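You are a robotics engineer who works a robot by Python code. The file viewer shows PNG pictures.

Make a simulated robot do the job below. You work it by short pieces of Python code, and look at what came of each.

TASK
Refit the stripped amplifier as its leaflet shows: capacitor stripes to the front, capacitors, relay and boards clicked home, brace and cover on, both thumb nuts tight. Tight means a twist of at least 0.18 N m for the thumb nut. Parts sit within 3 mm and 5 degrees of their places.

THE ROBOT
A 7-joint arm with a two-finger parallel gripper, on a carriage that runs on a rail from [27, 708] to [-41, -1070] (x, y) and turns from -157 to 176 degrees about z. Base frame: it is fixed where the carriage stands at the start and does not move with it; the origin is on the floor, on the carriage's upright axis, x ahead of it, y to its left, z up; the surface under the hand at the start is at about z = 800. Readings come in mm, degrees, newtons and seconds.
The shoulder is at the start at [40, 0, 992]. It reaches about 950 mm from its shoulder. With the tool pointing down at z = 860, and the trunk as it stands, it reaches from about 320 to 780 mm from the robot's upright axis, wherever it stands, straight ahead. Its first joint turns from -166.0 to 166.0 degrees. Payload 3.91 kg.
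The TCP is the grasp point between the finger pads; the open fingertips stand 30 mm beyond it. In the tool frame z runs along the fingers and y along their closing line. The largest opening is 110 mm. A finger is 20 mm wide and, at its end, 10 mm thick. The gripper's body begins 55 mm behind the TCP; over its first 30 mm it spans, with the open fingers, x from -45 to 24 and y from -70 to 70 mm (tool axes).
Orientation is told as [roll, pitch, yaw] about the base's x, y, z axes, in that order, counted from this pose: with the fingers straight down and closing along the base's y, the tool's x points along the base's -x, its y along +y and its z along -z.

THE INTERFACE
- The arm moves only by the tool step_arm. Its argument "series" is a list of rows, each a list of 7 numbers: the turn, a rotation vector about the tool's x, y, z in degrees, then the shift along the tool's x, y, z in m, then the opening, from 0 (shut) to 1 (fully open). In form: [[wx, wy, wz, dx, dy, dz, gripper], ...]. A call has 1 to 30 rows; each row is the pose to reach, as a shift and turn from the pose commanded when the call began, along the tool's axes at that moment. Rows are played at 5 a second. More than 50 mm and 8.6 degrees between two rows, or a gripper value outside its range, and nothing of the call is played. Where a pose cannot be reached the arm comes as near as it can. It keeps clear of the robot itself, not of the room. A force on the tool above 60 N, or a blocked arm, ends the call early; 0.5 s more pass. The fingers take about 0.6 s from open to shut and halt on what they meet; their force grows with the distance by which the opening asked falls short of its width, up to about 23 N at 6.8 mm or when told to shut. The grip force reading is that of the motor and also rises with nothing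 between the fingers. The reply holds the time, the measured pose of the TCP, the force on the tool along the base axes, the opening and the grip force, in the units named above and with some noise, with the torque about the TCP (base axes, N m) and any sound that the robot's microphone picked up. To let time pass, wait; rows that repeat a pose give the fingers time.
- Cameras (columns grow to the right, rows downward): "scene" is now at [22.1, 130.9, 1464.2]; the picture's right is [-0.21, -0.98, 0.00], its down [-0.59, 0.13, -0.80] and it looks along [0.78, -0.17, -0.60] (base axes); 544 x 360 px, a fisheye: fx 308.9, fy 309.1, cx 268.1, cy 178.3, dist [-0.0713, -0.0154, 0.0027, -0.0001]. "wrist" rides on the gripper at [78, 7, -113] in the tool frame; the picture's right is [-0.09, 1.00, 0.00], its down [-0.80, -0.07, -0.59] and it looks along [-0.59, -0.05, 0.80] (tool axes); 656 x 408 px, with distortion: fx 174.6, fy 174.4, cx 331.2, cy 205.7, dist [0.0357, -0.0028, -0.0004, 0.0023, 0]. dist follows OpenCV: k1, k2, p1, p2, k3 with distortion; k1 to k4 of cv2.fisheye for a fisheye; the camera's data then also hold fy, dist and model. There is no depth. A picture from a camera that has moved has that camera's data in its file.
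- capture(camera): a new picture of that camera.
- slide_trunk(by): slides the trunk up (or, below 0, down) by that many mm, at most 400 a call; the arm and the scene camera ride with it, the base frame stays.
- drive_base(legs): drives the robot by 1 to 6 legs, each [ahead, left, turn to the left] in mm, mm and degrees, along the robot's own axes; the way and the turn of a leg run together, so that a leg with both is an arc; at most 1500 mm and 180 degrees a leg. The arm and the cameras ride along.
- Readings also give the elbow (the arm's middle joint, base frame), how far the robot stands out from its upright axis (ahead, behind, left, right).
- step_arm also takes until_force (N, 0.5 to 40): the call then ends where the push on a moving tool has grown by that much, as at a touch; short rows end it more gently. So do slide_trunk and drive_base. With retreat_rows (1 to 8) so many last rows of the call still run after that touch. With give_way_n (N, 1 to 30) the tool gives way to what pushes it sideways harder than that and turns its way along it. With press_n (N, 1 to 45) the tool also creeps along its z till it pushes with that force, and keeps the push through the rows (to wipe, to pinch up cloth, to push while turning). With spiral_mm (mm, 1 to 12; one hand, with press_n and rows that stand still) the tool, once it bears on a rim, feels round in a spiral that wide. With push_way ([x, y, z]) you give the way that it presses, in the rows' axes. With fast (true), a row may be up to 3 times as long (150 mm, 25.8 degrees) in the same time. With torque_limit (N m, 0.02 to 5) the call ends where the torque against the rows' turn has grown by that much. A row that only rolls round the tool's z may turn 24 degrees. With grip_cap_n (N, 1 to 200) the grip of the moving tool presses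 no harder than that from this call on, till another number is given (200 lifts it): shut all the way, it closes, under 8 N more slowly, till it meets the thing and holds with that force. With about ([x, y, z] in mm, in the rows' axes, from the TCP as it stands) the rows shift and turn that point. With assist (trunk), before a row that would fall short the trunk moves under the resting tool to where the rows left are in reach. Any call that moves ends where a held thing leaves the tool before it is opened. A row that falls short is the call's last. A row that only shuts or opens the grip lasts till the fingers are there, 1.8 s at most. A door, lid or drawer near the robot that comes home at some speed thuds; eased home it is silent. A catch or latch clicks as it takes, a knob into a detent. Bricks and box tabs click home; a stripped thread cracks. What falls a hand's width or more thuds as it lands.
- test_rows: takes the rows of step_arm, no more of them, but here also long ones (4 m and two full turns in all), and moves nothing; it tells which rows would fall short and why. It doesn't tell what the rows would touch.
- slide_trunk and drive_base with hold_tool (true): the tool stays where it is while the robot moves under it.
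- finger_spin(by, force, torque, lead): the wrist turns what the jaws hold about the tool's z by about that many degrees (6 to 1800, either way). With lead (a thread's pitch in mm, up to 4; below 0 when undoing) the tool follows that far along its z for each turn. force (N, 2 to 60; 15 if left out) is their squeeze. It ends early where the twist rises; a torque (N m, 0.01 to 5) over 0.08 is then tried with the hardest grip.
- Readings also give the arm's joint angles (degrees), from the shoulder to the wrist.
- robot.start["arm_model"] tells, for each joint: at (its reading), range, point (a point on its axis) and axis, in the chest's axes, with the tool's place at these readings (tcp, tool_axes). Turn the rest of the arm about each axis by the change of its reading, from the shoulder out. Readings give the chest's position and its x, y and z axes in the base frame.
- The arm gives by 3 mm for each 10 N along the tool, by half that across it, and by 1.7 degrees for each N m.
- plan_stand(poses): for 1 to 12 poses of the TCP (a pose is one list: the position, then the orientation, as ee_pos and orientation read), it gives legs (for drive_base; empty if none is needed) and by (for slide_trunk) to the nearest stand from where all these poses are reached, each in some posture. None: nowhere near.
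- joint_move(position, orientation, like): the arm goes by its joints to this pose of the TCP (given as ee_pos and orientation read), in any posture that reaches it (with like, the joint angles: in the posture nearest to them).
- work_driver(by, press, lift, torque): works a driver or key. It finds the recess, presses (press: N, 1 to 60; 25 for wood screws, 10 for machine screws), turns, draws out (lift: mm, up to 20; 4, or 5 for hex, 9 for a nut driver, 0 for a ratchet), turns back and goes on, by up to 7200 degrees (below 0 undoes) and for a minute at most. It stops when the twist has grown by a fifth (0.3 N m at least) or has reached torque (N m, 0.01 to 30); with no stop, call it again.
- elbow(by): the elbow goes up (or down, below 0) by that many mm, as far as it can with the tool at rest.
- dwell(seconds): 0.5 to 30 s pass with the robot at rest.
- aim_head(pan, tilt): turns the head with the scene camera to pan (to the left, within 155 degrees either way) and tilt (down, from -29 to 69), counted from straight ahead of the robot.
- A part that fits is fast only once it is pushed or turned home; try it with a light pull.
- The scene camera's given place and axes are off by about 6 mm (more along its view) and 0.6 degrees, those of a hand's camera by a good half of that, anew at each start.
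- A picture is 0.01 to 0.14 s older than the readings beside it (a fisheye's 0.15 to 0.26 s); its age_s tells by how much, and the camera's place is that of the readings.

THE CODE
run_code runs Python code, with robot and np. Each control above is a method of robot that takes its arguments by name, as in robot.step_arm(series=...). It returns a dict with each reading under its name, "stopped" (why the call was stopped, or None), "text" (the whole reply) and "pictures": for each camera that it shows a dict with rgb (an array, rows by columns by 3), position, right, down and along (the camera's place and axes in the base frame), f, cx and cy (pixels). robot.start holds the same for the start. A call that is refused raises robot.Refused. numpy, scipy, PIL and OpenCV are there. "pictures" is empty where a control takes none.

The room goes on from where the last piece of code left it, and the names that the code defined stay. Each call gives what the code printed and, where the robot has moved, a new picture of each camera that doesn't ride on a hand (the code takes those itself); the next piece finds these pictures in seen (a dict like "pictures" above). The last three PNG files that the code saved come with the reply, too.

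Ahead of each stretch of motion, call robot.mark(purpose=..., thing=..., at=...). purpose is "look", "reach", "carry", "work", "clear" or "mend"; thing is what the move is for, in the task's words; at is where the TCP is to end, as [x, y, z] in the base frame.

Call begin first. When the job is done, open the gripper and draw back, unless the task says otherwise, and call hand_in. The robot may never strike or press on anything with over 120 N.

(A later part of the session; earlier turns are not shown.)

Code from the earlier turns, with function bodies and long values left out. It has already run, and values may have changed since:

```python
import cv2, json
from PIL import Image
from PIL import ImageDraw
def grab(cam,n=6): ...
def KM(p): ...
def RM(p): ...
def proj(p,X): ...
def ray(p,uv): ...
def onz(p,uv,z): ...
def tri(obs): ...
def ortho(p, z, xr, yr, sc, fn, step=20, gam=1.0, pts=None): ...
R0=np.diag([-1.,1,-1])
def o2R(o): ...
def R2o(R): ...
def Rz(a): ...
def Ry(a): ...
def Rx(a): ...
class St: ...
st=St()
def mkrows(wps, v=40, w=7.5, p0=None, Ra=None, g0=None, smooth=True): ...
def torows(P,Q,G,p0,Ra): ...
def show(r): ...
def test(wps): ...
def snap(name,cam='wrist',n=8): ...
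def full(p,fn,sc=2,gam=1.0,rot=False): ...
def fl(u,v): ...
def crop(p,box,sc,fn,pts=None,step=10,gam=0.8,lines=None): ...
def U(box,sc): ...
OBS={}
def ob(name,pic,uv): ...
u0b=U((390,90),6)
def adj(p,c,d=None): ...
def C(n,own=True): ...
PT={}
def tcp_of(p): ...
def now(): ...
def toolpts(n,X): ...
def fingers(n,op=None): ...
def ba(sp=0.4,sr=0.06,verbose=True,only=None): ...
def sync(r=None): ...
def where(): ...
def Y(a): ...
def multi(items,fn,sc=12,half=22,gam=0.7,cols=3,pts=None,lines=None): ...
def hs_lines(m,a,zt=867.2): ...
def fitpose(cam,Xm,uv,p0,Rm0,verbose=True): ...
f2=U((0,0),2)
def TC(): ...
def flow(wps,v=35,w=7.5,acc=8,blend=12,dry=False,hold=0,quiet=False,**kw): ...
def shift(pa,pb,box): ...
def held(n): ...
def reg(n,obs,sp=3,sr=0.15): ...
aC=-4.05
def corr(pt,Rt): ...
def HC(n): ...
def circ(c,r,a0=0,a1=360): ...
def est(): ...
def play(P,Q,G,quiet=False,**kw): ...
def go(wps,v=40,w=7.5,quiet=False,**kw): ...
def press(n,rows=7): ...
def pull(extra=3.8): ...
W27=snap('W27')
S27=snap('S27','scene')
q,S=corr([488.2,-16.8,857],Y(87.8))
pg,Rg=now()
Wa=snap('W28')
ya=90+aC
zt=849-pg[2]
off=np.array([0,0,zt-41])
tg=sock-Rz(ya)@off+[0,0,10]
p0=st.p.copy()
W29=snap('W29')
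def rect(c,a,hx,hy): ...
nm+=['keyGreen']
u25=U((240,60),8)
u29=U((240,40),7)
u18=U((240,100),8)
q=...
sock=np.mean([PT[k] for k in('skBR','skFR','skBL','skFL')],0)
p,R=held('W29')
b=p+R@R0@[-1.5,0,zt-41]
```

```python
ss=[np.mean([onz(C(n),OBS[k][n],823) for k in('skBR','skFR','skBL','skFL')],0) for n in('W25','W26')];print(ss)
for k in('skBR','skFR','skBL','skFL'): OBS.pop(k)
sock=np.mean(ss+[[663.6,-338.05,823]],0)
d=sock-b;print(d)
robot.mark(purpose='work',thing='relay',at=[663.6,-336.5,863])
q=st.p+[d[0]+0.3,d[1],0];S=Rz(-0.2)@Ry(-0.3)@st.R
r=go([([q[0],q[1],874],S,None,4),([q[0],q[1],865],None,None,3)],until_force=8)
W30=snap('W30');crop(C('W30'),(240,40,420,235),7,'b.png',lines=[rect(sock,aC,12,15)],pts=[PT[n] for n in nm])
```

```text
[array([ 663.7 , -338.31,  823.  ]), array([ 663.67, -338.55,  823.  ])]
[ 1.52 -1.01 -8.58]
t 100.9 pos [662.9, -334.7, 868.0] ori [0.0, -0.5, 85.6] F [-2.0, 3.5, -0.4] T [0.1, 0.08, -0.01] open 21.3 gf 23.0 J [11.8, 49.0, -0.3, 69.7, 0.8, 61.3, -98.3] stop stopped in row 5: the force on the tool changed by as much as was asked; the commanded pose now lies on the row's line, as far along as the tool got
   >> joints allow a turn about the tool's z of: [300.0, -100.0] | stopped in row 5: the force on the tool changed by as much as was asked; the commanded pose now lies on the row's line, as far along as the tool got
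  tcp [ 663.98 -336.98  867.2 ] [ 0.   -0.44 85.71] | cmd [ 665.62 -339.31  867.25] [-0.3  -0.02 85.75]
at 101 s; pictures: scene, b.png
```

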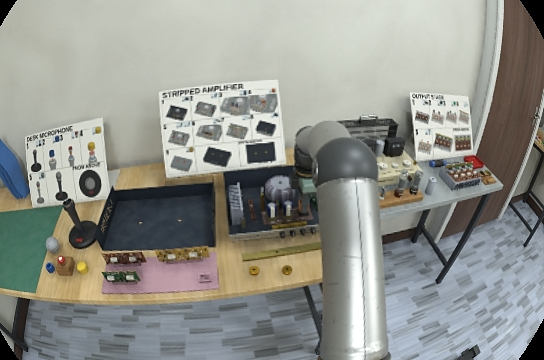

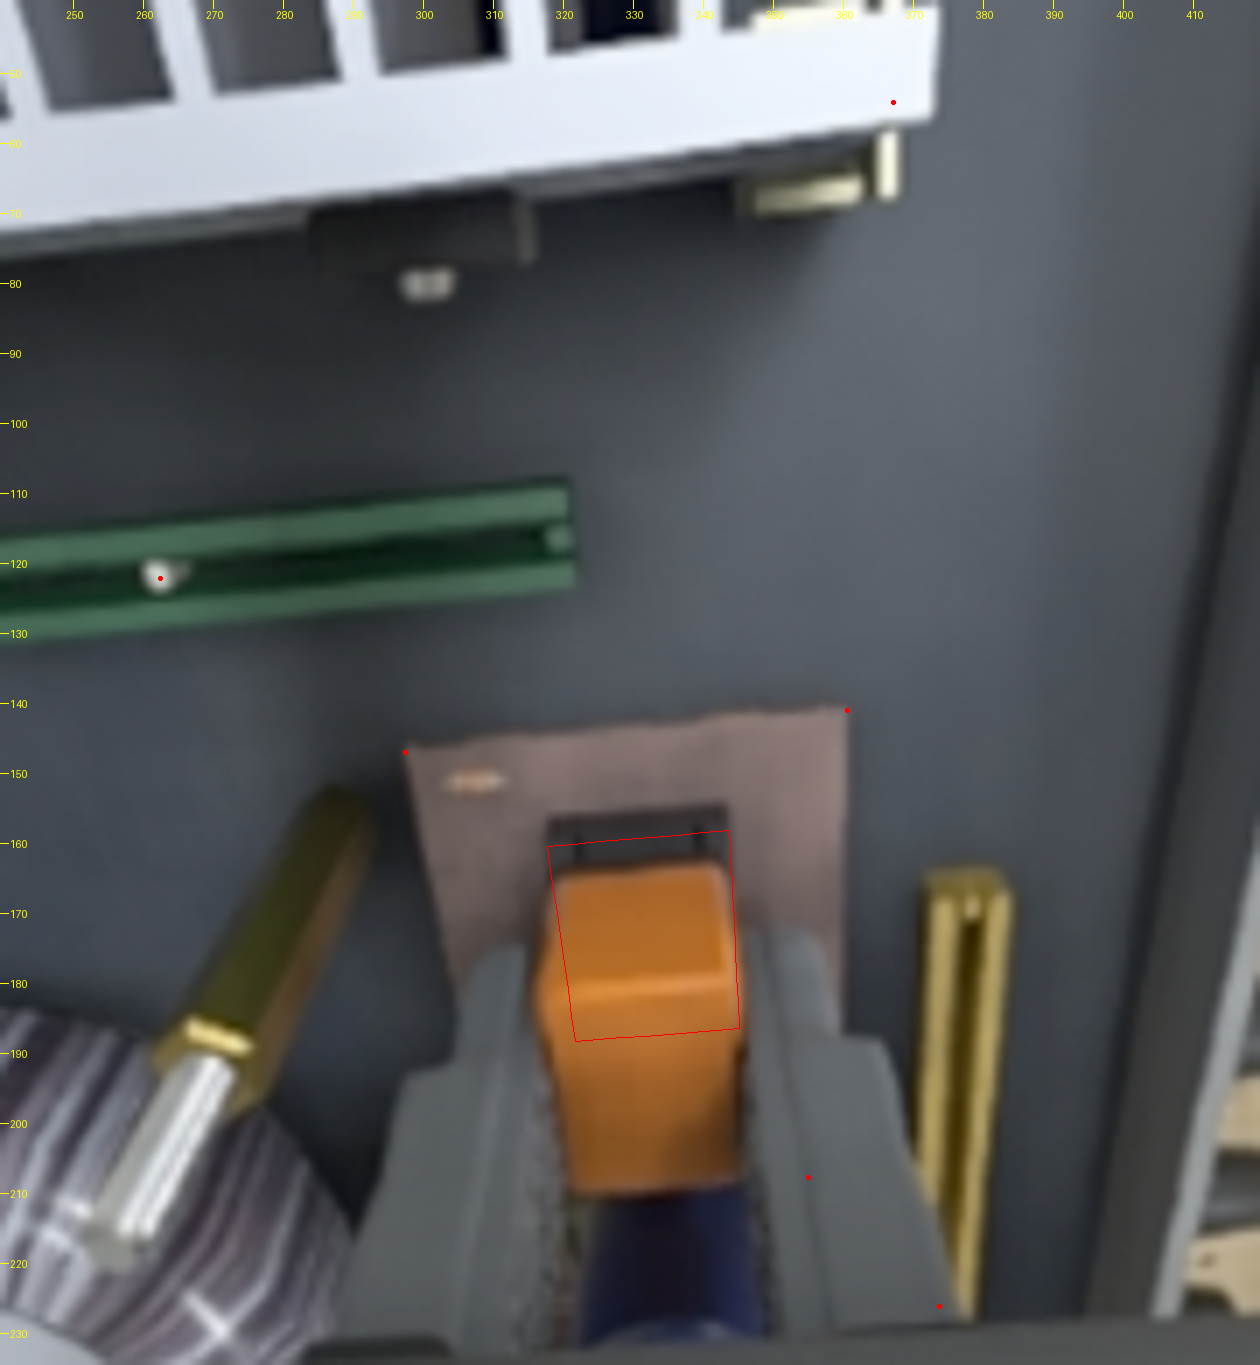

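```python
def press(n,rows=7,d=(0,0,0)):
    q=st.p+np.array(d,float);r=go([(q,None)]*rows,press_n=n);p,R=now();st.p=np.array([st.p[0],st.p[1],p[2]-0.48*r['ft_force'][2]]);return r
def pull(extra=2.0):
    z=0.48*st.last['ft_force'][2]+extra;q=st.p+[0,0,z]
    r=go([(q,None,0,7),(q,None,0)])
    if r['ft_force'][2]>-2: q=q+[0,0,2.5];r=go([(q,None,0),(q,None,0)])
    return r
r=press(22,7,(-0.6,1.0,0))
if 'snap' in r['text'] or 'click' in r['text']: pull()
```

```text
t 102.5 pos [663.5, -334.1, 864.6] ori [-0.2, 0.0, 85.7] F [-5.8, 4.6, 21.3] T [-0.08, 0.27, -0.03] open 21.3 gf 23.6 J [11.6, 49.5, -0.4, 69.8, 0.4, 60.6, -98.0] stop None
   >> mean force: [-4.51, 3.26, 16.71] | joints allow a turn about the tool's z of: [300.0, -100.0] | heard: snap
  tcp [ 664.13 -335.33  863.56] [-0.15  0.04 85.77] | cmd [ 665.02 -338.31  867.25] [-0.3  -0.02 85.75]
t 103.2 pos [663.4, -334.3, 864.7] ori [-0.2, -0.3, 85.7] F [1.1, 1.8, -2.9] T [0.04, 0.0, 0.02] open 21.3 gf 23.1 J [11.8, 49.1, -0.2, 70.2, 0.5, 60.5, -98.2] stop None
   >> joints allow a turn about the tool's z of: [300.0, -100.0]
  tcp [ 663.92 -335.29  863.44] [-0.1  -0.17 85.81] | cmd [ 665.02 -338.31  865.56] [-0.3  -0.02 85.75]
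at 103 s; pictures: scene
```

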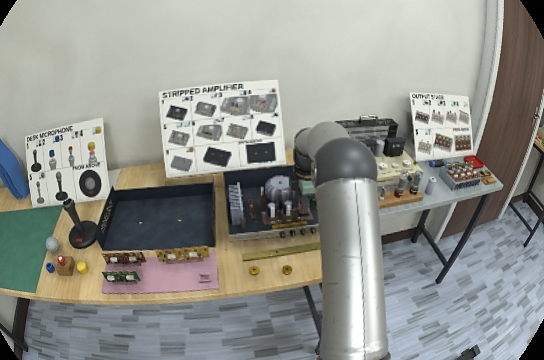

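```python
crop(C('W23'),(390,150,580,255),8,'a.png')
crop(C('W24'),(390,150,640,290),6,'b.png')
crop(C('W10'),(230,0,640,100),4,'c.png')
```

```text
at 103 s; pictures: a.png, b.png, c.png
```

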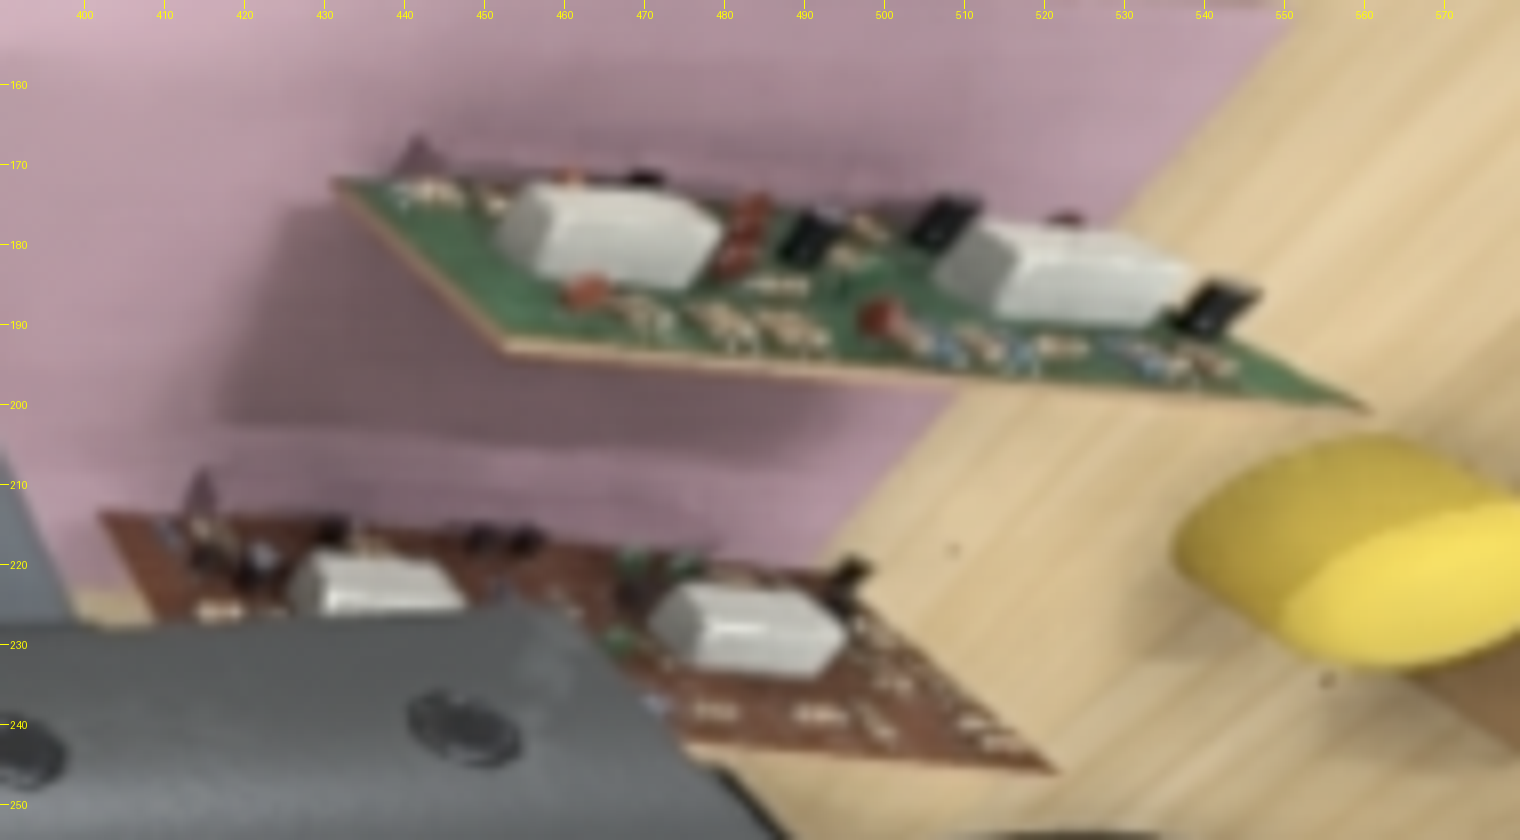

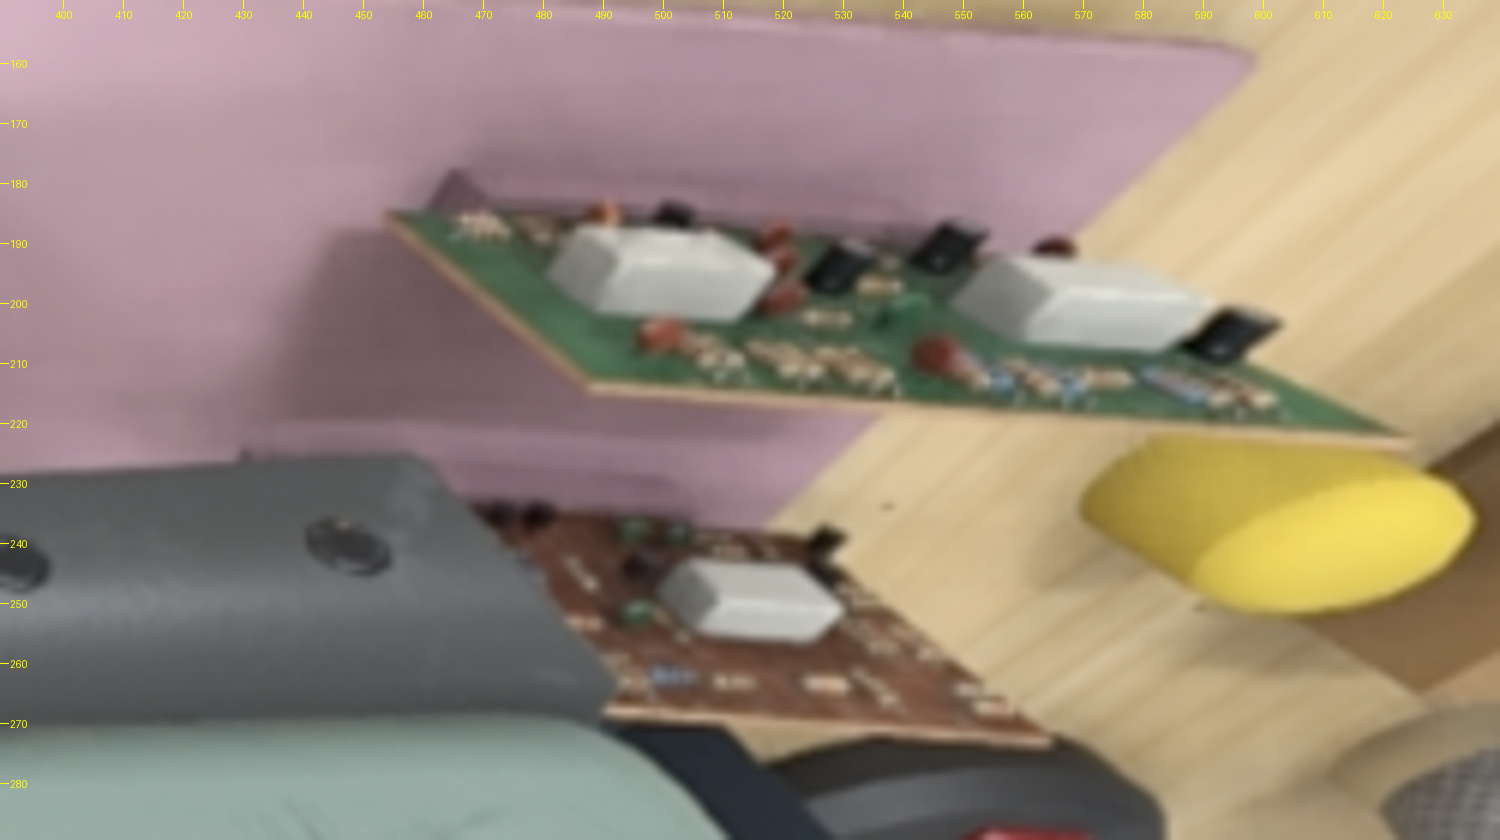

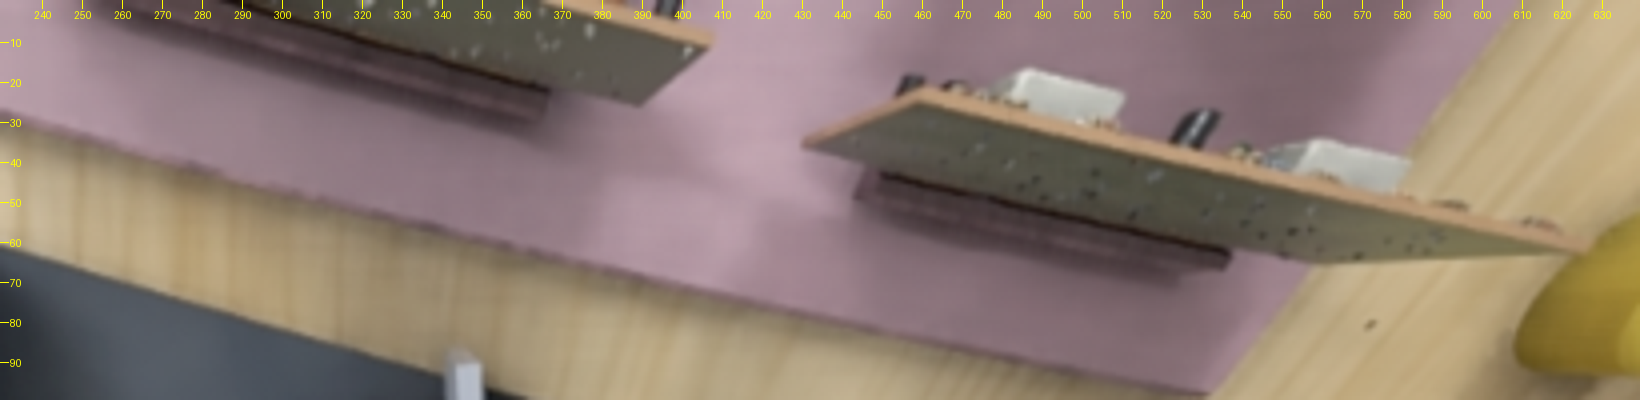

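```python
ua=U((390,150),8);ub=U((390,150),6);uc=U((230,0),4)
for k,q in dict(bgTL=(1367,270),bgTR=(936,302),bgBR=(792,255),brTL=(1207,490),brTR=(745,503),brBR=(640,453),byTL=(605,505)).items(): ob(k,'W0',u0b(*q))
for k,q in dict(bgTL=(1371,408),bgTR=(504,347),bgBR=(330,180),brTL=(1060,772),brBR=(98,513),spot4=(953,549)).items(): ob(k,'W23',ua(*q))
for k,q in dict(bgTL=(1415,443),bgTR=(588,388),bgBR=(383,214),brTL=(1054,742),spot4=(887,506)).items(): ob(k,'W24',ub(*q))
for k,q in dict(brTR=(922,93),brTL=(1592,248),brBR=(805,143),byTL=(713,40),spot4=(1370,325)).items(): ob(k,'W10',uc(*q))
ob('byTL','W5',f2(462,52));ob('byTR','W5',f2(190,174));ob('byTR','W3',fl(1160,765));ob('byTR','W27',f2(510,336));ob('byBR','W27',f2(538,302));ob('byBR','W5',f2(266,172))
ob('spot1','W27',f2(451,201));ob('covHoleR','W27',f2(347,431))
ba(sp=0.9,sr=0.08,only=('bg','br','by','spot'),verbose=True)
def face(p,o,ex,ez,w,h,sc,fn,gam=0.8,step=10):
    us=np.arange(w[0],w[1],1/sc);vs=np.arange(h[1],h[0],-1/sc);Uu,Vv=np.meshgrid(us,vs)
    X=np.array(o,float)+Uu.ravel()[:,None]*np.array(ex,float)+Vv.ravel()[:,None]*np.array(ez,float);uv=proj(p,X).astype(np.float32)
    im=cv2.remap(p['rgb'],uv[:,0].reshape(Uu.shape),uv[:,1].reshape(Uu.shape),cv2.INTER_CUBIC);im=Image.fromarray((255*(im/255.)**gam).astype(np.uint8));d=ImageDraw.Draw(im)
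    for a in range(int(np.ceil(w[0]/step))*step,int(w[1]),step):
        u=(a-w[0])*sc;d.text((u-6,2),str(a),fill='red')
        for b in range(int(np.ceil(h[0]/step))*step,int(h[1]),step):
            v=(h[1]-b)*sc;d.text((2,v-5),str(b),fill='red');d.line([(u-2,v),(u+2,v)],fill='cyan');d.line([(u,v-2),(u,v+2)],fill='cyan')
    if fn: im.save(fn)
    return im
def stack(ims,fn):
    o=Image.new('RGB',(max(i.width for i in ims),sum(i.height for i in ims)));y=0
    for i in ims:o.paste(i,(0,y));y+=i.height
    o.save(fn)
B={};ims=[]
for b,n in(('bg','W24'),('br','W23'),('by','W23')):
    m=(PT[b+'TL']+PT[b+'TR'])/2;d=PT[b+'TL']-PT[b+'TR'];an=np.degrees(np.arctan2(d[1],d[0]));B[b]=(m,an,np.linalg.norm(d));print(b,B[b])
    ims.append(face(C(n),m-[0.8,0,0],-d/np.linalg.norm(d),[0,0,1],(-80,80),(-55,8),7,None))
stack(ims,'a.png')
```

```text
calW [-0.05 -0.11 -0.21 -0.33 -1.18  2.03] +- [0.07 0.06 0.06 0.26 0.33 0.56] calS [ 0. -0.  0.  0. -0.  0.]
finger err [0.68 0.42] [-0.1   0.21]
W0 [-0.05 -0.03  0.   -0.32  0.21  0.11] rms 0.25 worst byTL 1.12
W1 [-0.02  0.02 -0.04 -1.55  0.13  0.06] rms 0.17 worst keyGreen 0.35
W10 [ 0.1  -0.    0.03  0.42  0.27 -0.35] rms 0.2 worst byTL 0.74
W13 [ 0.03 -0.02 -0.05  0.63  0.44  1.53] rms 0.11 worst pcbBR 0.2
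W14 [ 0.01  0.02 -0.04  0.15  0.39 -0.77] rms 0.2 worst pcbFR 0.34
W15 [-0.02 -0.01  0.02  0.87  0.18  0.06] rms 0.23 worst relFL 0.42
W16 [-0.01 -0.01 -0.    0.67 -0.33  0.15] rms 0.03 worst relBL 0.04
W17 [-0.01 -0.    0.    0.07 -0.79  0.13] rms 0.01 worst relFL 0.02
W18 [ 0.02  0.01  0.02 -0.    0.22  0.67] rms 0.18 worst pcbFR 0.49
W23 [ 0.02 -0.02 -0.04 -0.35  0.41  1.68] rms 0.21 worst relFL 0.44
W24 [-0.06  0.01  0.02  1.18 -1.08 -0.6 ] rms 0.12 worst brTL 0.25
W25 [-0.01  0.01  0.01 -0.24 -0.39  0.58] rms 0.11 worst markR 0.12
W26 [ 0.01  0.02  0.03 -0.96  0.18 -0.48] rms 0.13 worst pcbBR 0.17
W27 [-0.01  0.05  0.03  0.66 -0.12 -1.52] rms 0.27 worst byBR 0.39
W29 [-0.03 -0.01 -0.02  0.53 -1.42 -0.15] rms 0.11 worst keyGreen 0.2
W3 [ 0.09  0.    0.01 -0.06  0.11 -1.07] rms 0.2 worst byTR 0.76
W4 [-0.07  0.01  0.03 -0.19  0.89  0.91] rms 0.23 worst hsB_f4 0.56
W5 [ 0.01  0.02  0.06 -0.59  0.74 -0.15] rms 0.31 worst hsB_near 0.63
W6 [-0.   -0.05 -0.07 -0.59  0.22 -0.06] rms 0.24 worst hsB_f4 0.49
W8 [ 0.07 -0.03  0.   -0.48 -0.66 -0.37] rms 0.24 worst pcbBR 0.48
spot1 [585.22 -86.05 798.65] [0.3 0.4 0.7]
spot2 [ 573.3  -168.51  798.6 ] [0.4 0.4 0.7]
spot3 [ 570.16 -240.72  798.54] [0.4 0.4 0.7]
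bgTL [501.66 263.37 862.94] [0.8 1.9 1.3]
bgTR [499.2  162.02 860.26] [0.9 1.4 1.4]
bgBR [497.64 159.54 816.62] [0.8 1.3 1.7]
brTL [568.49 274.29 862.19] [0.6 0.8 0.9]
brTR [561.08 144.7  859.75] [0.5 0.7 1.2]
brBR [561.85 143.91 817.45] [0.4 0.5 1. ]
byTL [559.01 106.29 858.58] [0.4 0.5 1. ]
spot4 [576.71 314.68 798.33] [0.6 1.1 1.1]
byTR [551.93 -38.37 861.27] [0.4 0.5 0.7]
byBR [551.2  -39.48 821.4 ] [0.4 0.5 0.8]
bg (array([500.43, 212.69, 861.6 ]), np.float64(88.60604186530152), np.float64(101.4125615466128))
br (array([564.78, 209.49, 860.97]), np.float64(86.72660960024966), np.float64(129.8193878313495))
by (array([555.47,  33.96, 859.92]), np.float64(87.19840842969934), np.float64(144.85086496472508))
at 103 s; pictures: a.png
```

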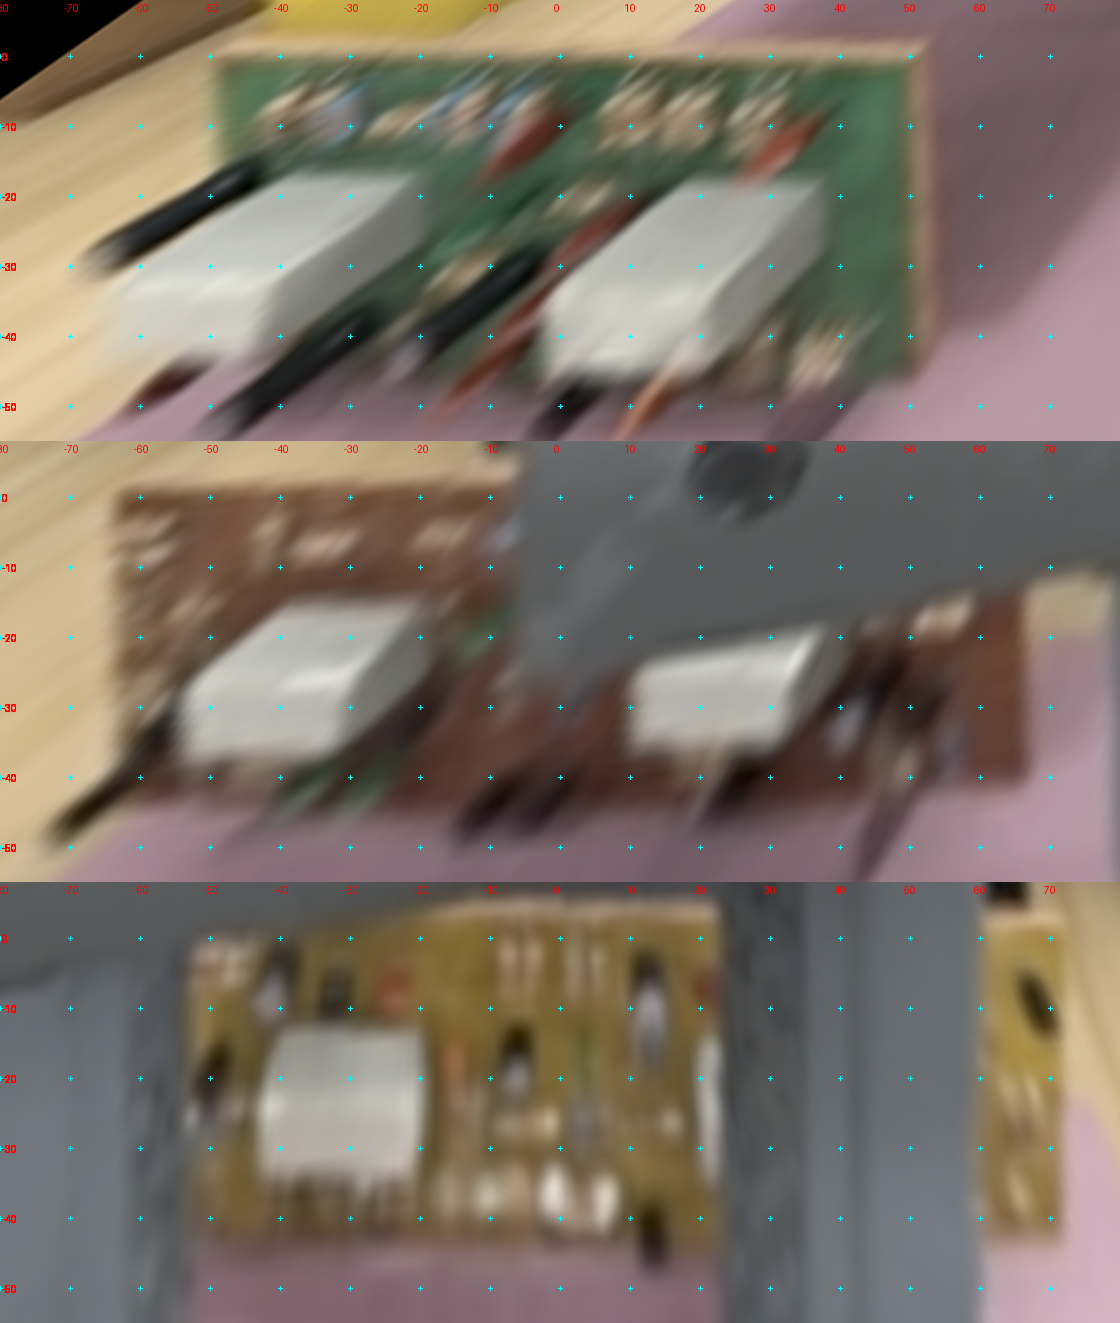

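```python
robot.mark(purpose='clear',thing='relay',at=[664,-336,925])
go([(st.p+[0,0,-1.5],None,32)],quiet=True)
st.p=st.p+[-1.5,2.5,-1]
robot.mark(purpose='reach',thing='green board',at=[499.5,212,868])
flow([([663,-336,925],None,32),([560,-60,935],Y(87),30),([499.5,212,925],Y(87.8),30),([499.5,212,903],Y(87.8),30)],v=48,acc=10)
W31=snap('W31');S31=snap('S31','scene');full(W31,'w.png',2,0.8);ortho(C('W31'),861,(475,590),(130,290),8,'a.png',10)
ims=[face(C(n),[0,0,821]+np.r_[c,0],Rz(aC)@[1,0,0],Rz(aC)@[0,1,0],(-60,60),(-10,10),12,None,0.7,5) for n,c in(('W1',[694,-390.4]),('W13',[694,-390.4]),('W29',[694,-390.4]),('W8',[694,-390.4]),('W1',[710,-187.1]),('W8',[710,-187.1]))]
stack(ims,'b.png')
```

```text
tcp [ 663.22 -337.36  864.24] [-0.2  -0.15 85.73] | cmd [ 665.02 -338.31  864.06] [-0.3  -0.02 85.75]
t 107.9 pos [498.7, 211.9, 902.3] ori [0.0, -0.1, 87.6] F [0.3, -0.7, 0.4] T [0.01, -0.02, 0.0] open 29.3 gf 0.2 J [-38.0, 43.2, 6.1, 75.2, -4.7, 61.7, -43.1] stop None
   >> joints allow a turn about the tool's z of: [250.0, -150.0]
  tcp [499.18 211.62 901.83] [-0.   -0.1  87.53] | cmd [499.5 212.  903. ] [ 0.   0.  87.8]
at 108 s; pictures: scene, w.png, a.png, b.png
```

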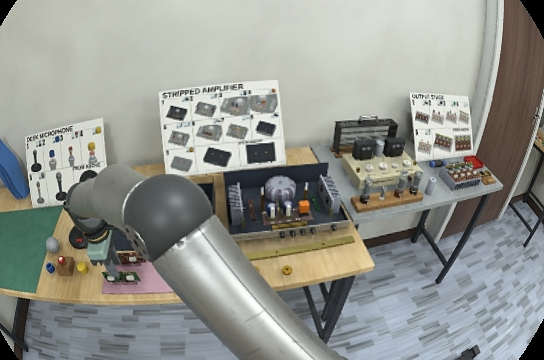

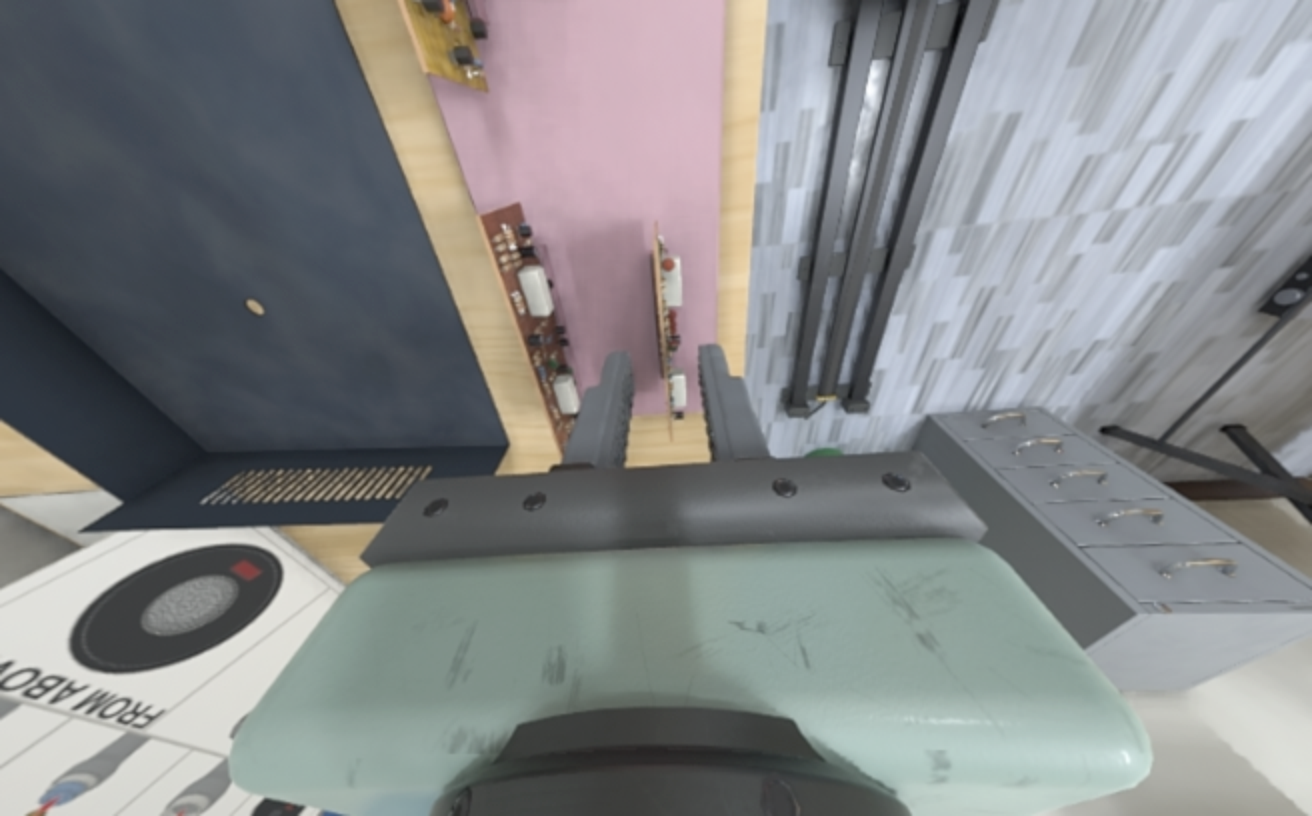

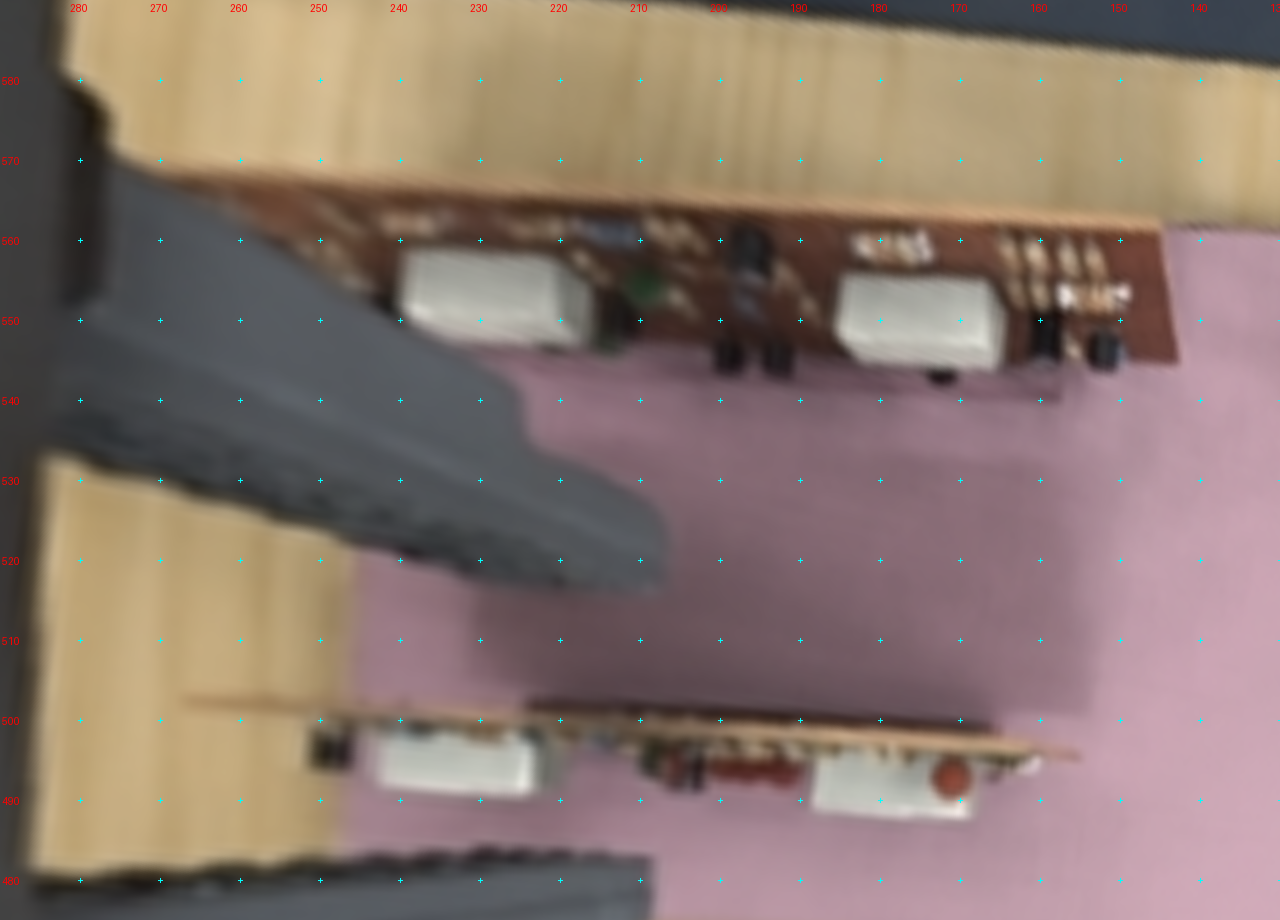

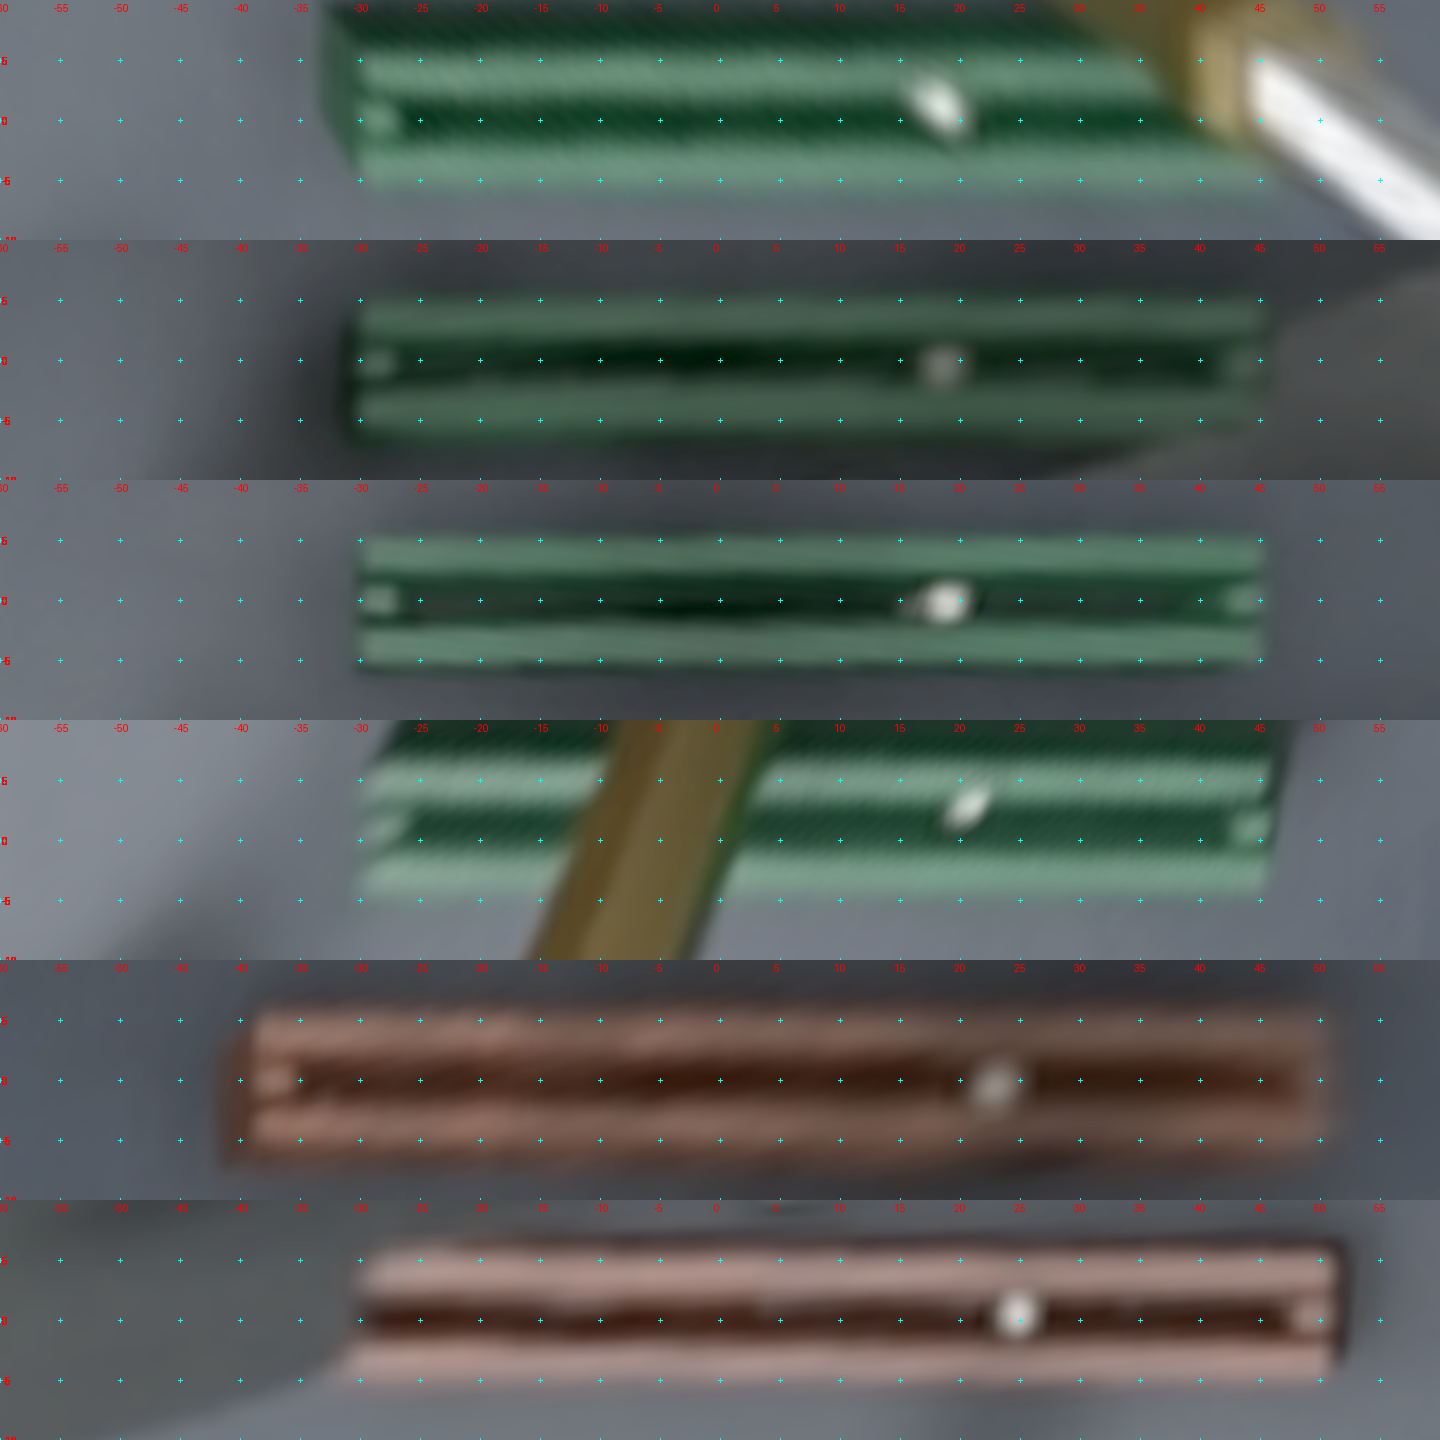

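```python
slG=np.array([701.7,-390.95,821.5]);slR=np.array([716.2,-187.45,821.5])
q,S=corr([499.4,213.8,868],Y(87))
flow([(q,S,26)],v=20,acc=8)
go([(st.p,None,0)]);pg,Rg=now()
Wa=snap('W32')
robot.mark(purpose='carry',thing='green board',at=[701.7,-391,873])
p0=st.p.copy()
flow([(p0+[0,0,25],None,0)],v=10,acc=4)
Wb=snap('W33');S33=snap('S33','scene');print(shift(Wa,Wb,(322,120,348,170)))
zt=861-pg[2]
def bl(L,zt,x0=0,tab=34): return [np.array([[L/2,0,zt],[-L/2,0,zt],[-L/2,0,zt-44],[-tab,0,zt-44],[-tab,0,zt-53]])+[x0,0,0]]
crop(HC('W33'),(280,90,390,235),9,'b.png',pts=bl(105,zt)[0])
```

```text
t 108.9 pos [500.6, 214.3, 869.2] ori [-0.1, -0.1, 87.0] F [0.8, -0.3, 0.2] T [0.0, -0.02, 0.01] open 26.3 gf 0.0 J [-38.2, 46.0, 5.9, 75.8, -5.0, 58.5, -42.4] stop None
   >> joints allow a turn about the tool's z of: [250.0, -150.0]
  tcp [500.84 214.14 868.39] [ 0.   0.  87.1] | cmd [499.82 214.32 869.07] [ 0.    0.1  87.27]
t 109.5 pos [500.7, 214.1, 869.4] ori [-0.1, -0.1, 87.0] F [0.3, 0.3, 0.4] T [0.01, 0.01, -0.01] open 1.9 gf 23.0 J [-38.2, 45.9, 5.9, 75.8, -5.0, 58.5, -42.4] stop None
   >> mean force: [0.02, -0.21, 0.19] | joints allow a turn about the tool's z of: [250.0, -150.0]
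  tcp [500.92 214.04 868.5 ] [-0.03  0.   87.09] | cmd [499.82 214.32 869.07] [ 0.    0.1  87.27]
t 110.8 pos [501.9, 213.5, 895.1] ori [-0.1, -0.1, 87.0] F [0.2, -0.3, -0.8] T [0.0, -0.01, 0.0] open 1.9 gf 23.2 J [-37.9, 44.2, 6.2, 74.8, -4.9, 61.2, -42.6] stop None
   >> joints allow a turn about the tool's z of: [250.0, -150.0]
  tcp [501.25 212.67 892.57] [ 0.    0.09 87.09] | cmd [499.82 214.32 894.07] [ 0.    0.1  87.27]
(np.float64(0.07), np.float64(0.05), np.float32(0.95))
at 111 s; pictures: scene, b.png
```

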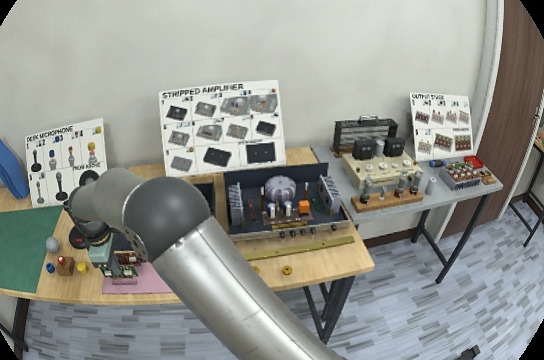

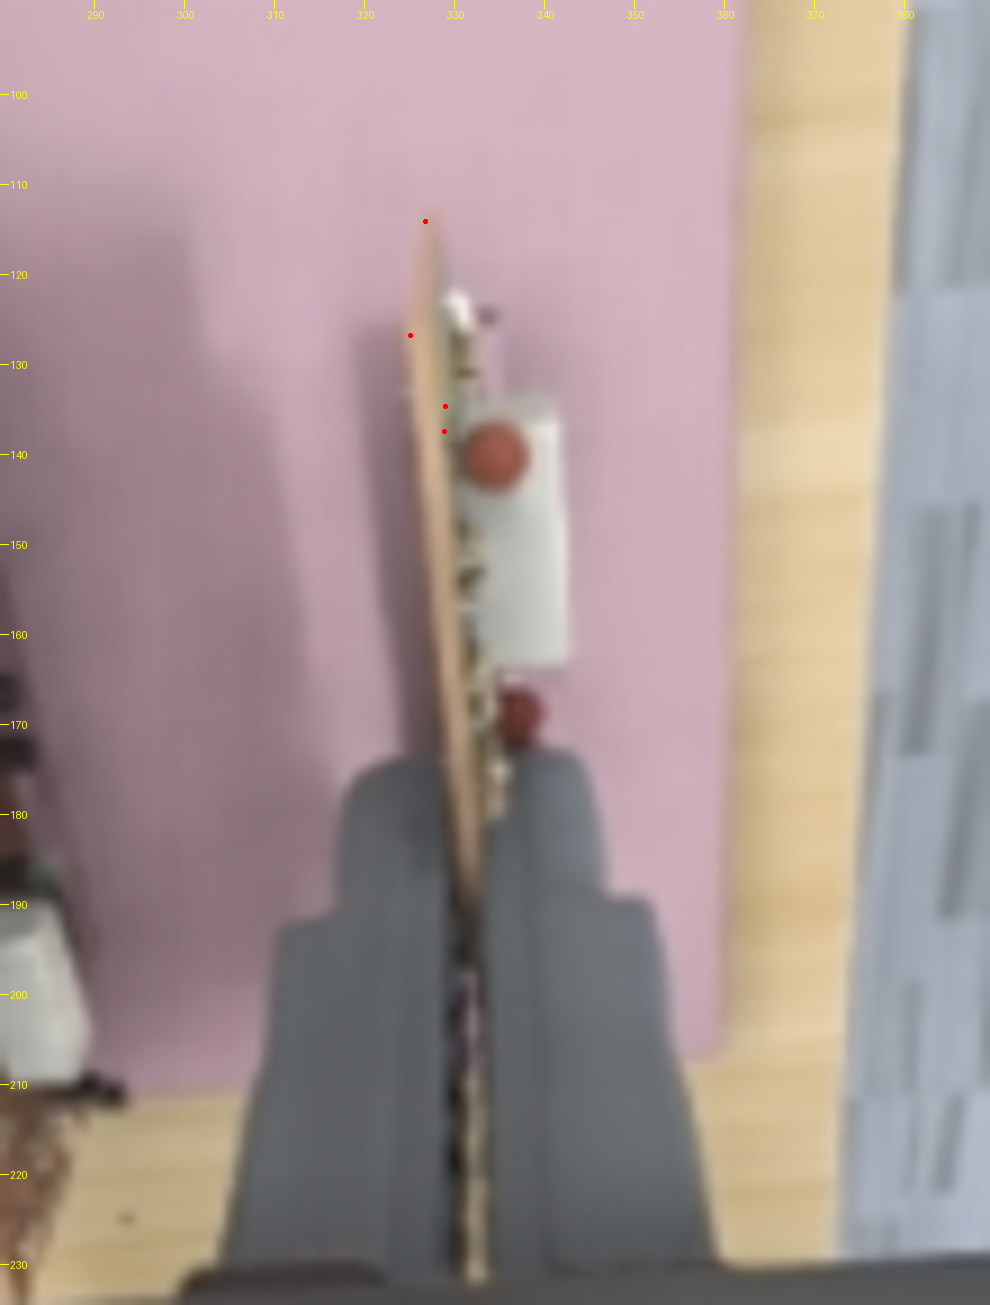

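```python
tg=slG+[0,0,53-zt+10]
flow([([505,200,945],Y(85)),([590,-90,975],Y(42)),([690,-370,978],Y(aC)),([tg[0],tg[1],960],Y(aC)),(tg,Y(aC),None,20)],v=45,w=8,acc=8)
W34=snap('W34');print(shift(Wb,W34,(326,130,345,170)));full(W34,'w.png',2,0.8)
nm=['keyYel','pcbFL','markL','markR','pcbBR','pcbFR','gRF','yelR','bolt']
bk=multi([(C('W34'),PT[n]) for n in nm],'a.png',sc=10,half=16,cols=5,pts=[PT[n] for n in nm],gam=0.8)
crop(HC('W34'),(280,90,390,235),9,'b.png',pts=bl(105,zt)[0])
```

```text
t 115.8 pos [702.2, -390.5, 890.5] ori [-0.1, 0.0, -4.0] F [0.1, -0.8, -0.4] T [0.01, -0.02, 0.03] open 1.9 gf 22.5 J [8.9, 58.2, -16.5, 49.6, 14.4, 73.9, -18.2] stop None
   >> joints allow a turn about the tool's z of: [200.0, -170.0]
  tcp [ 700.25 -391.8   891.14] [-0.11  0.2  -3.84] | cmd [ 701.7  -390.95  892.  ] [ 0.    0.   -4.05]
(np.int64(-14), np.int64(-15), np.float32(0.61036026))
at 116 s; pictures: scene, w.png, a.png, b.png
```

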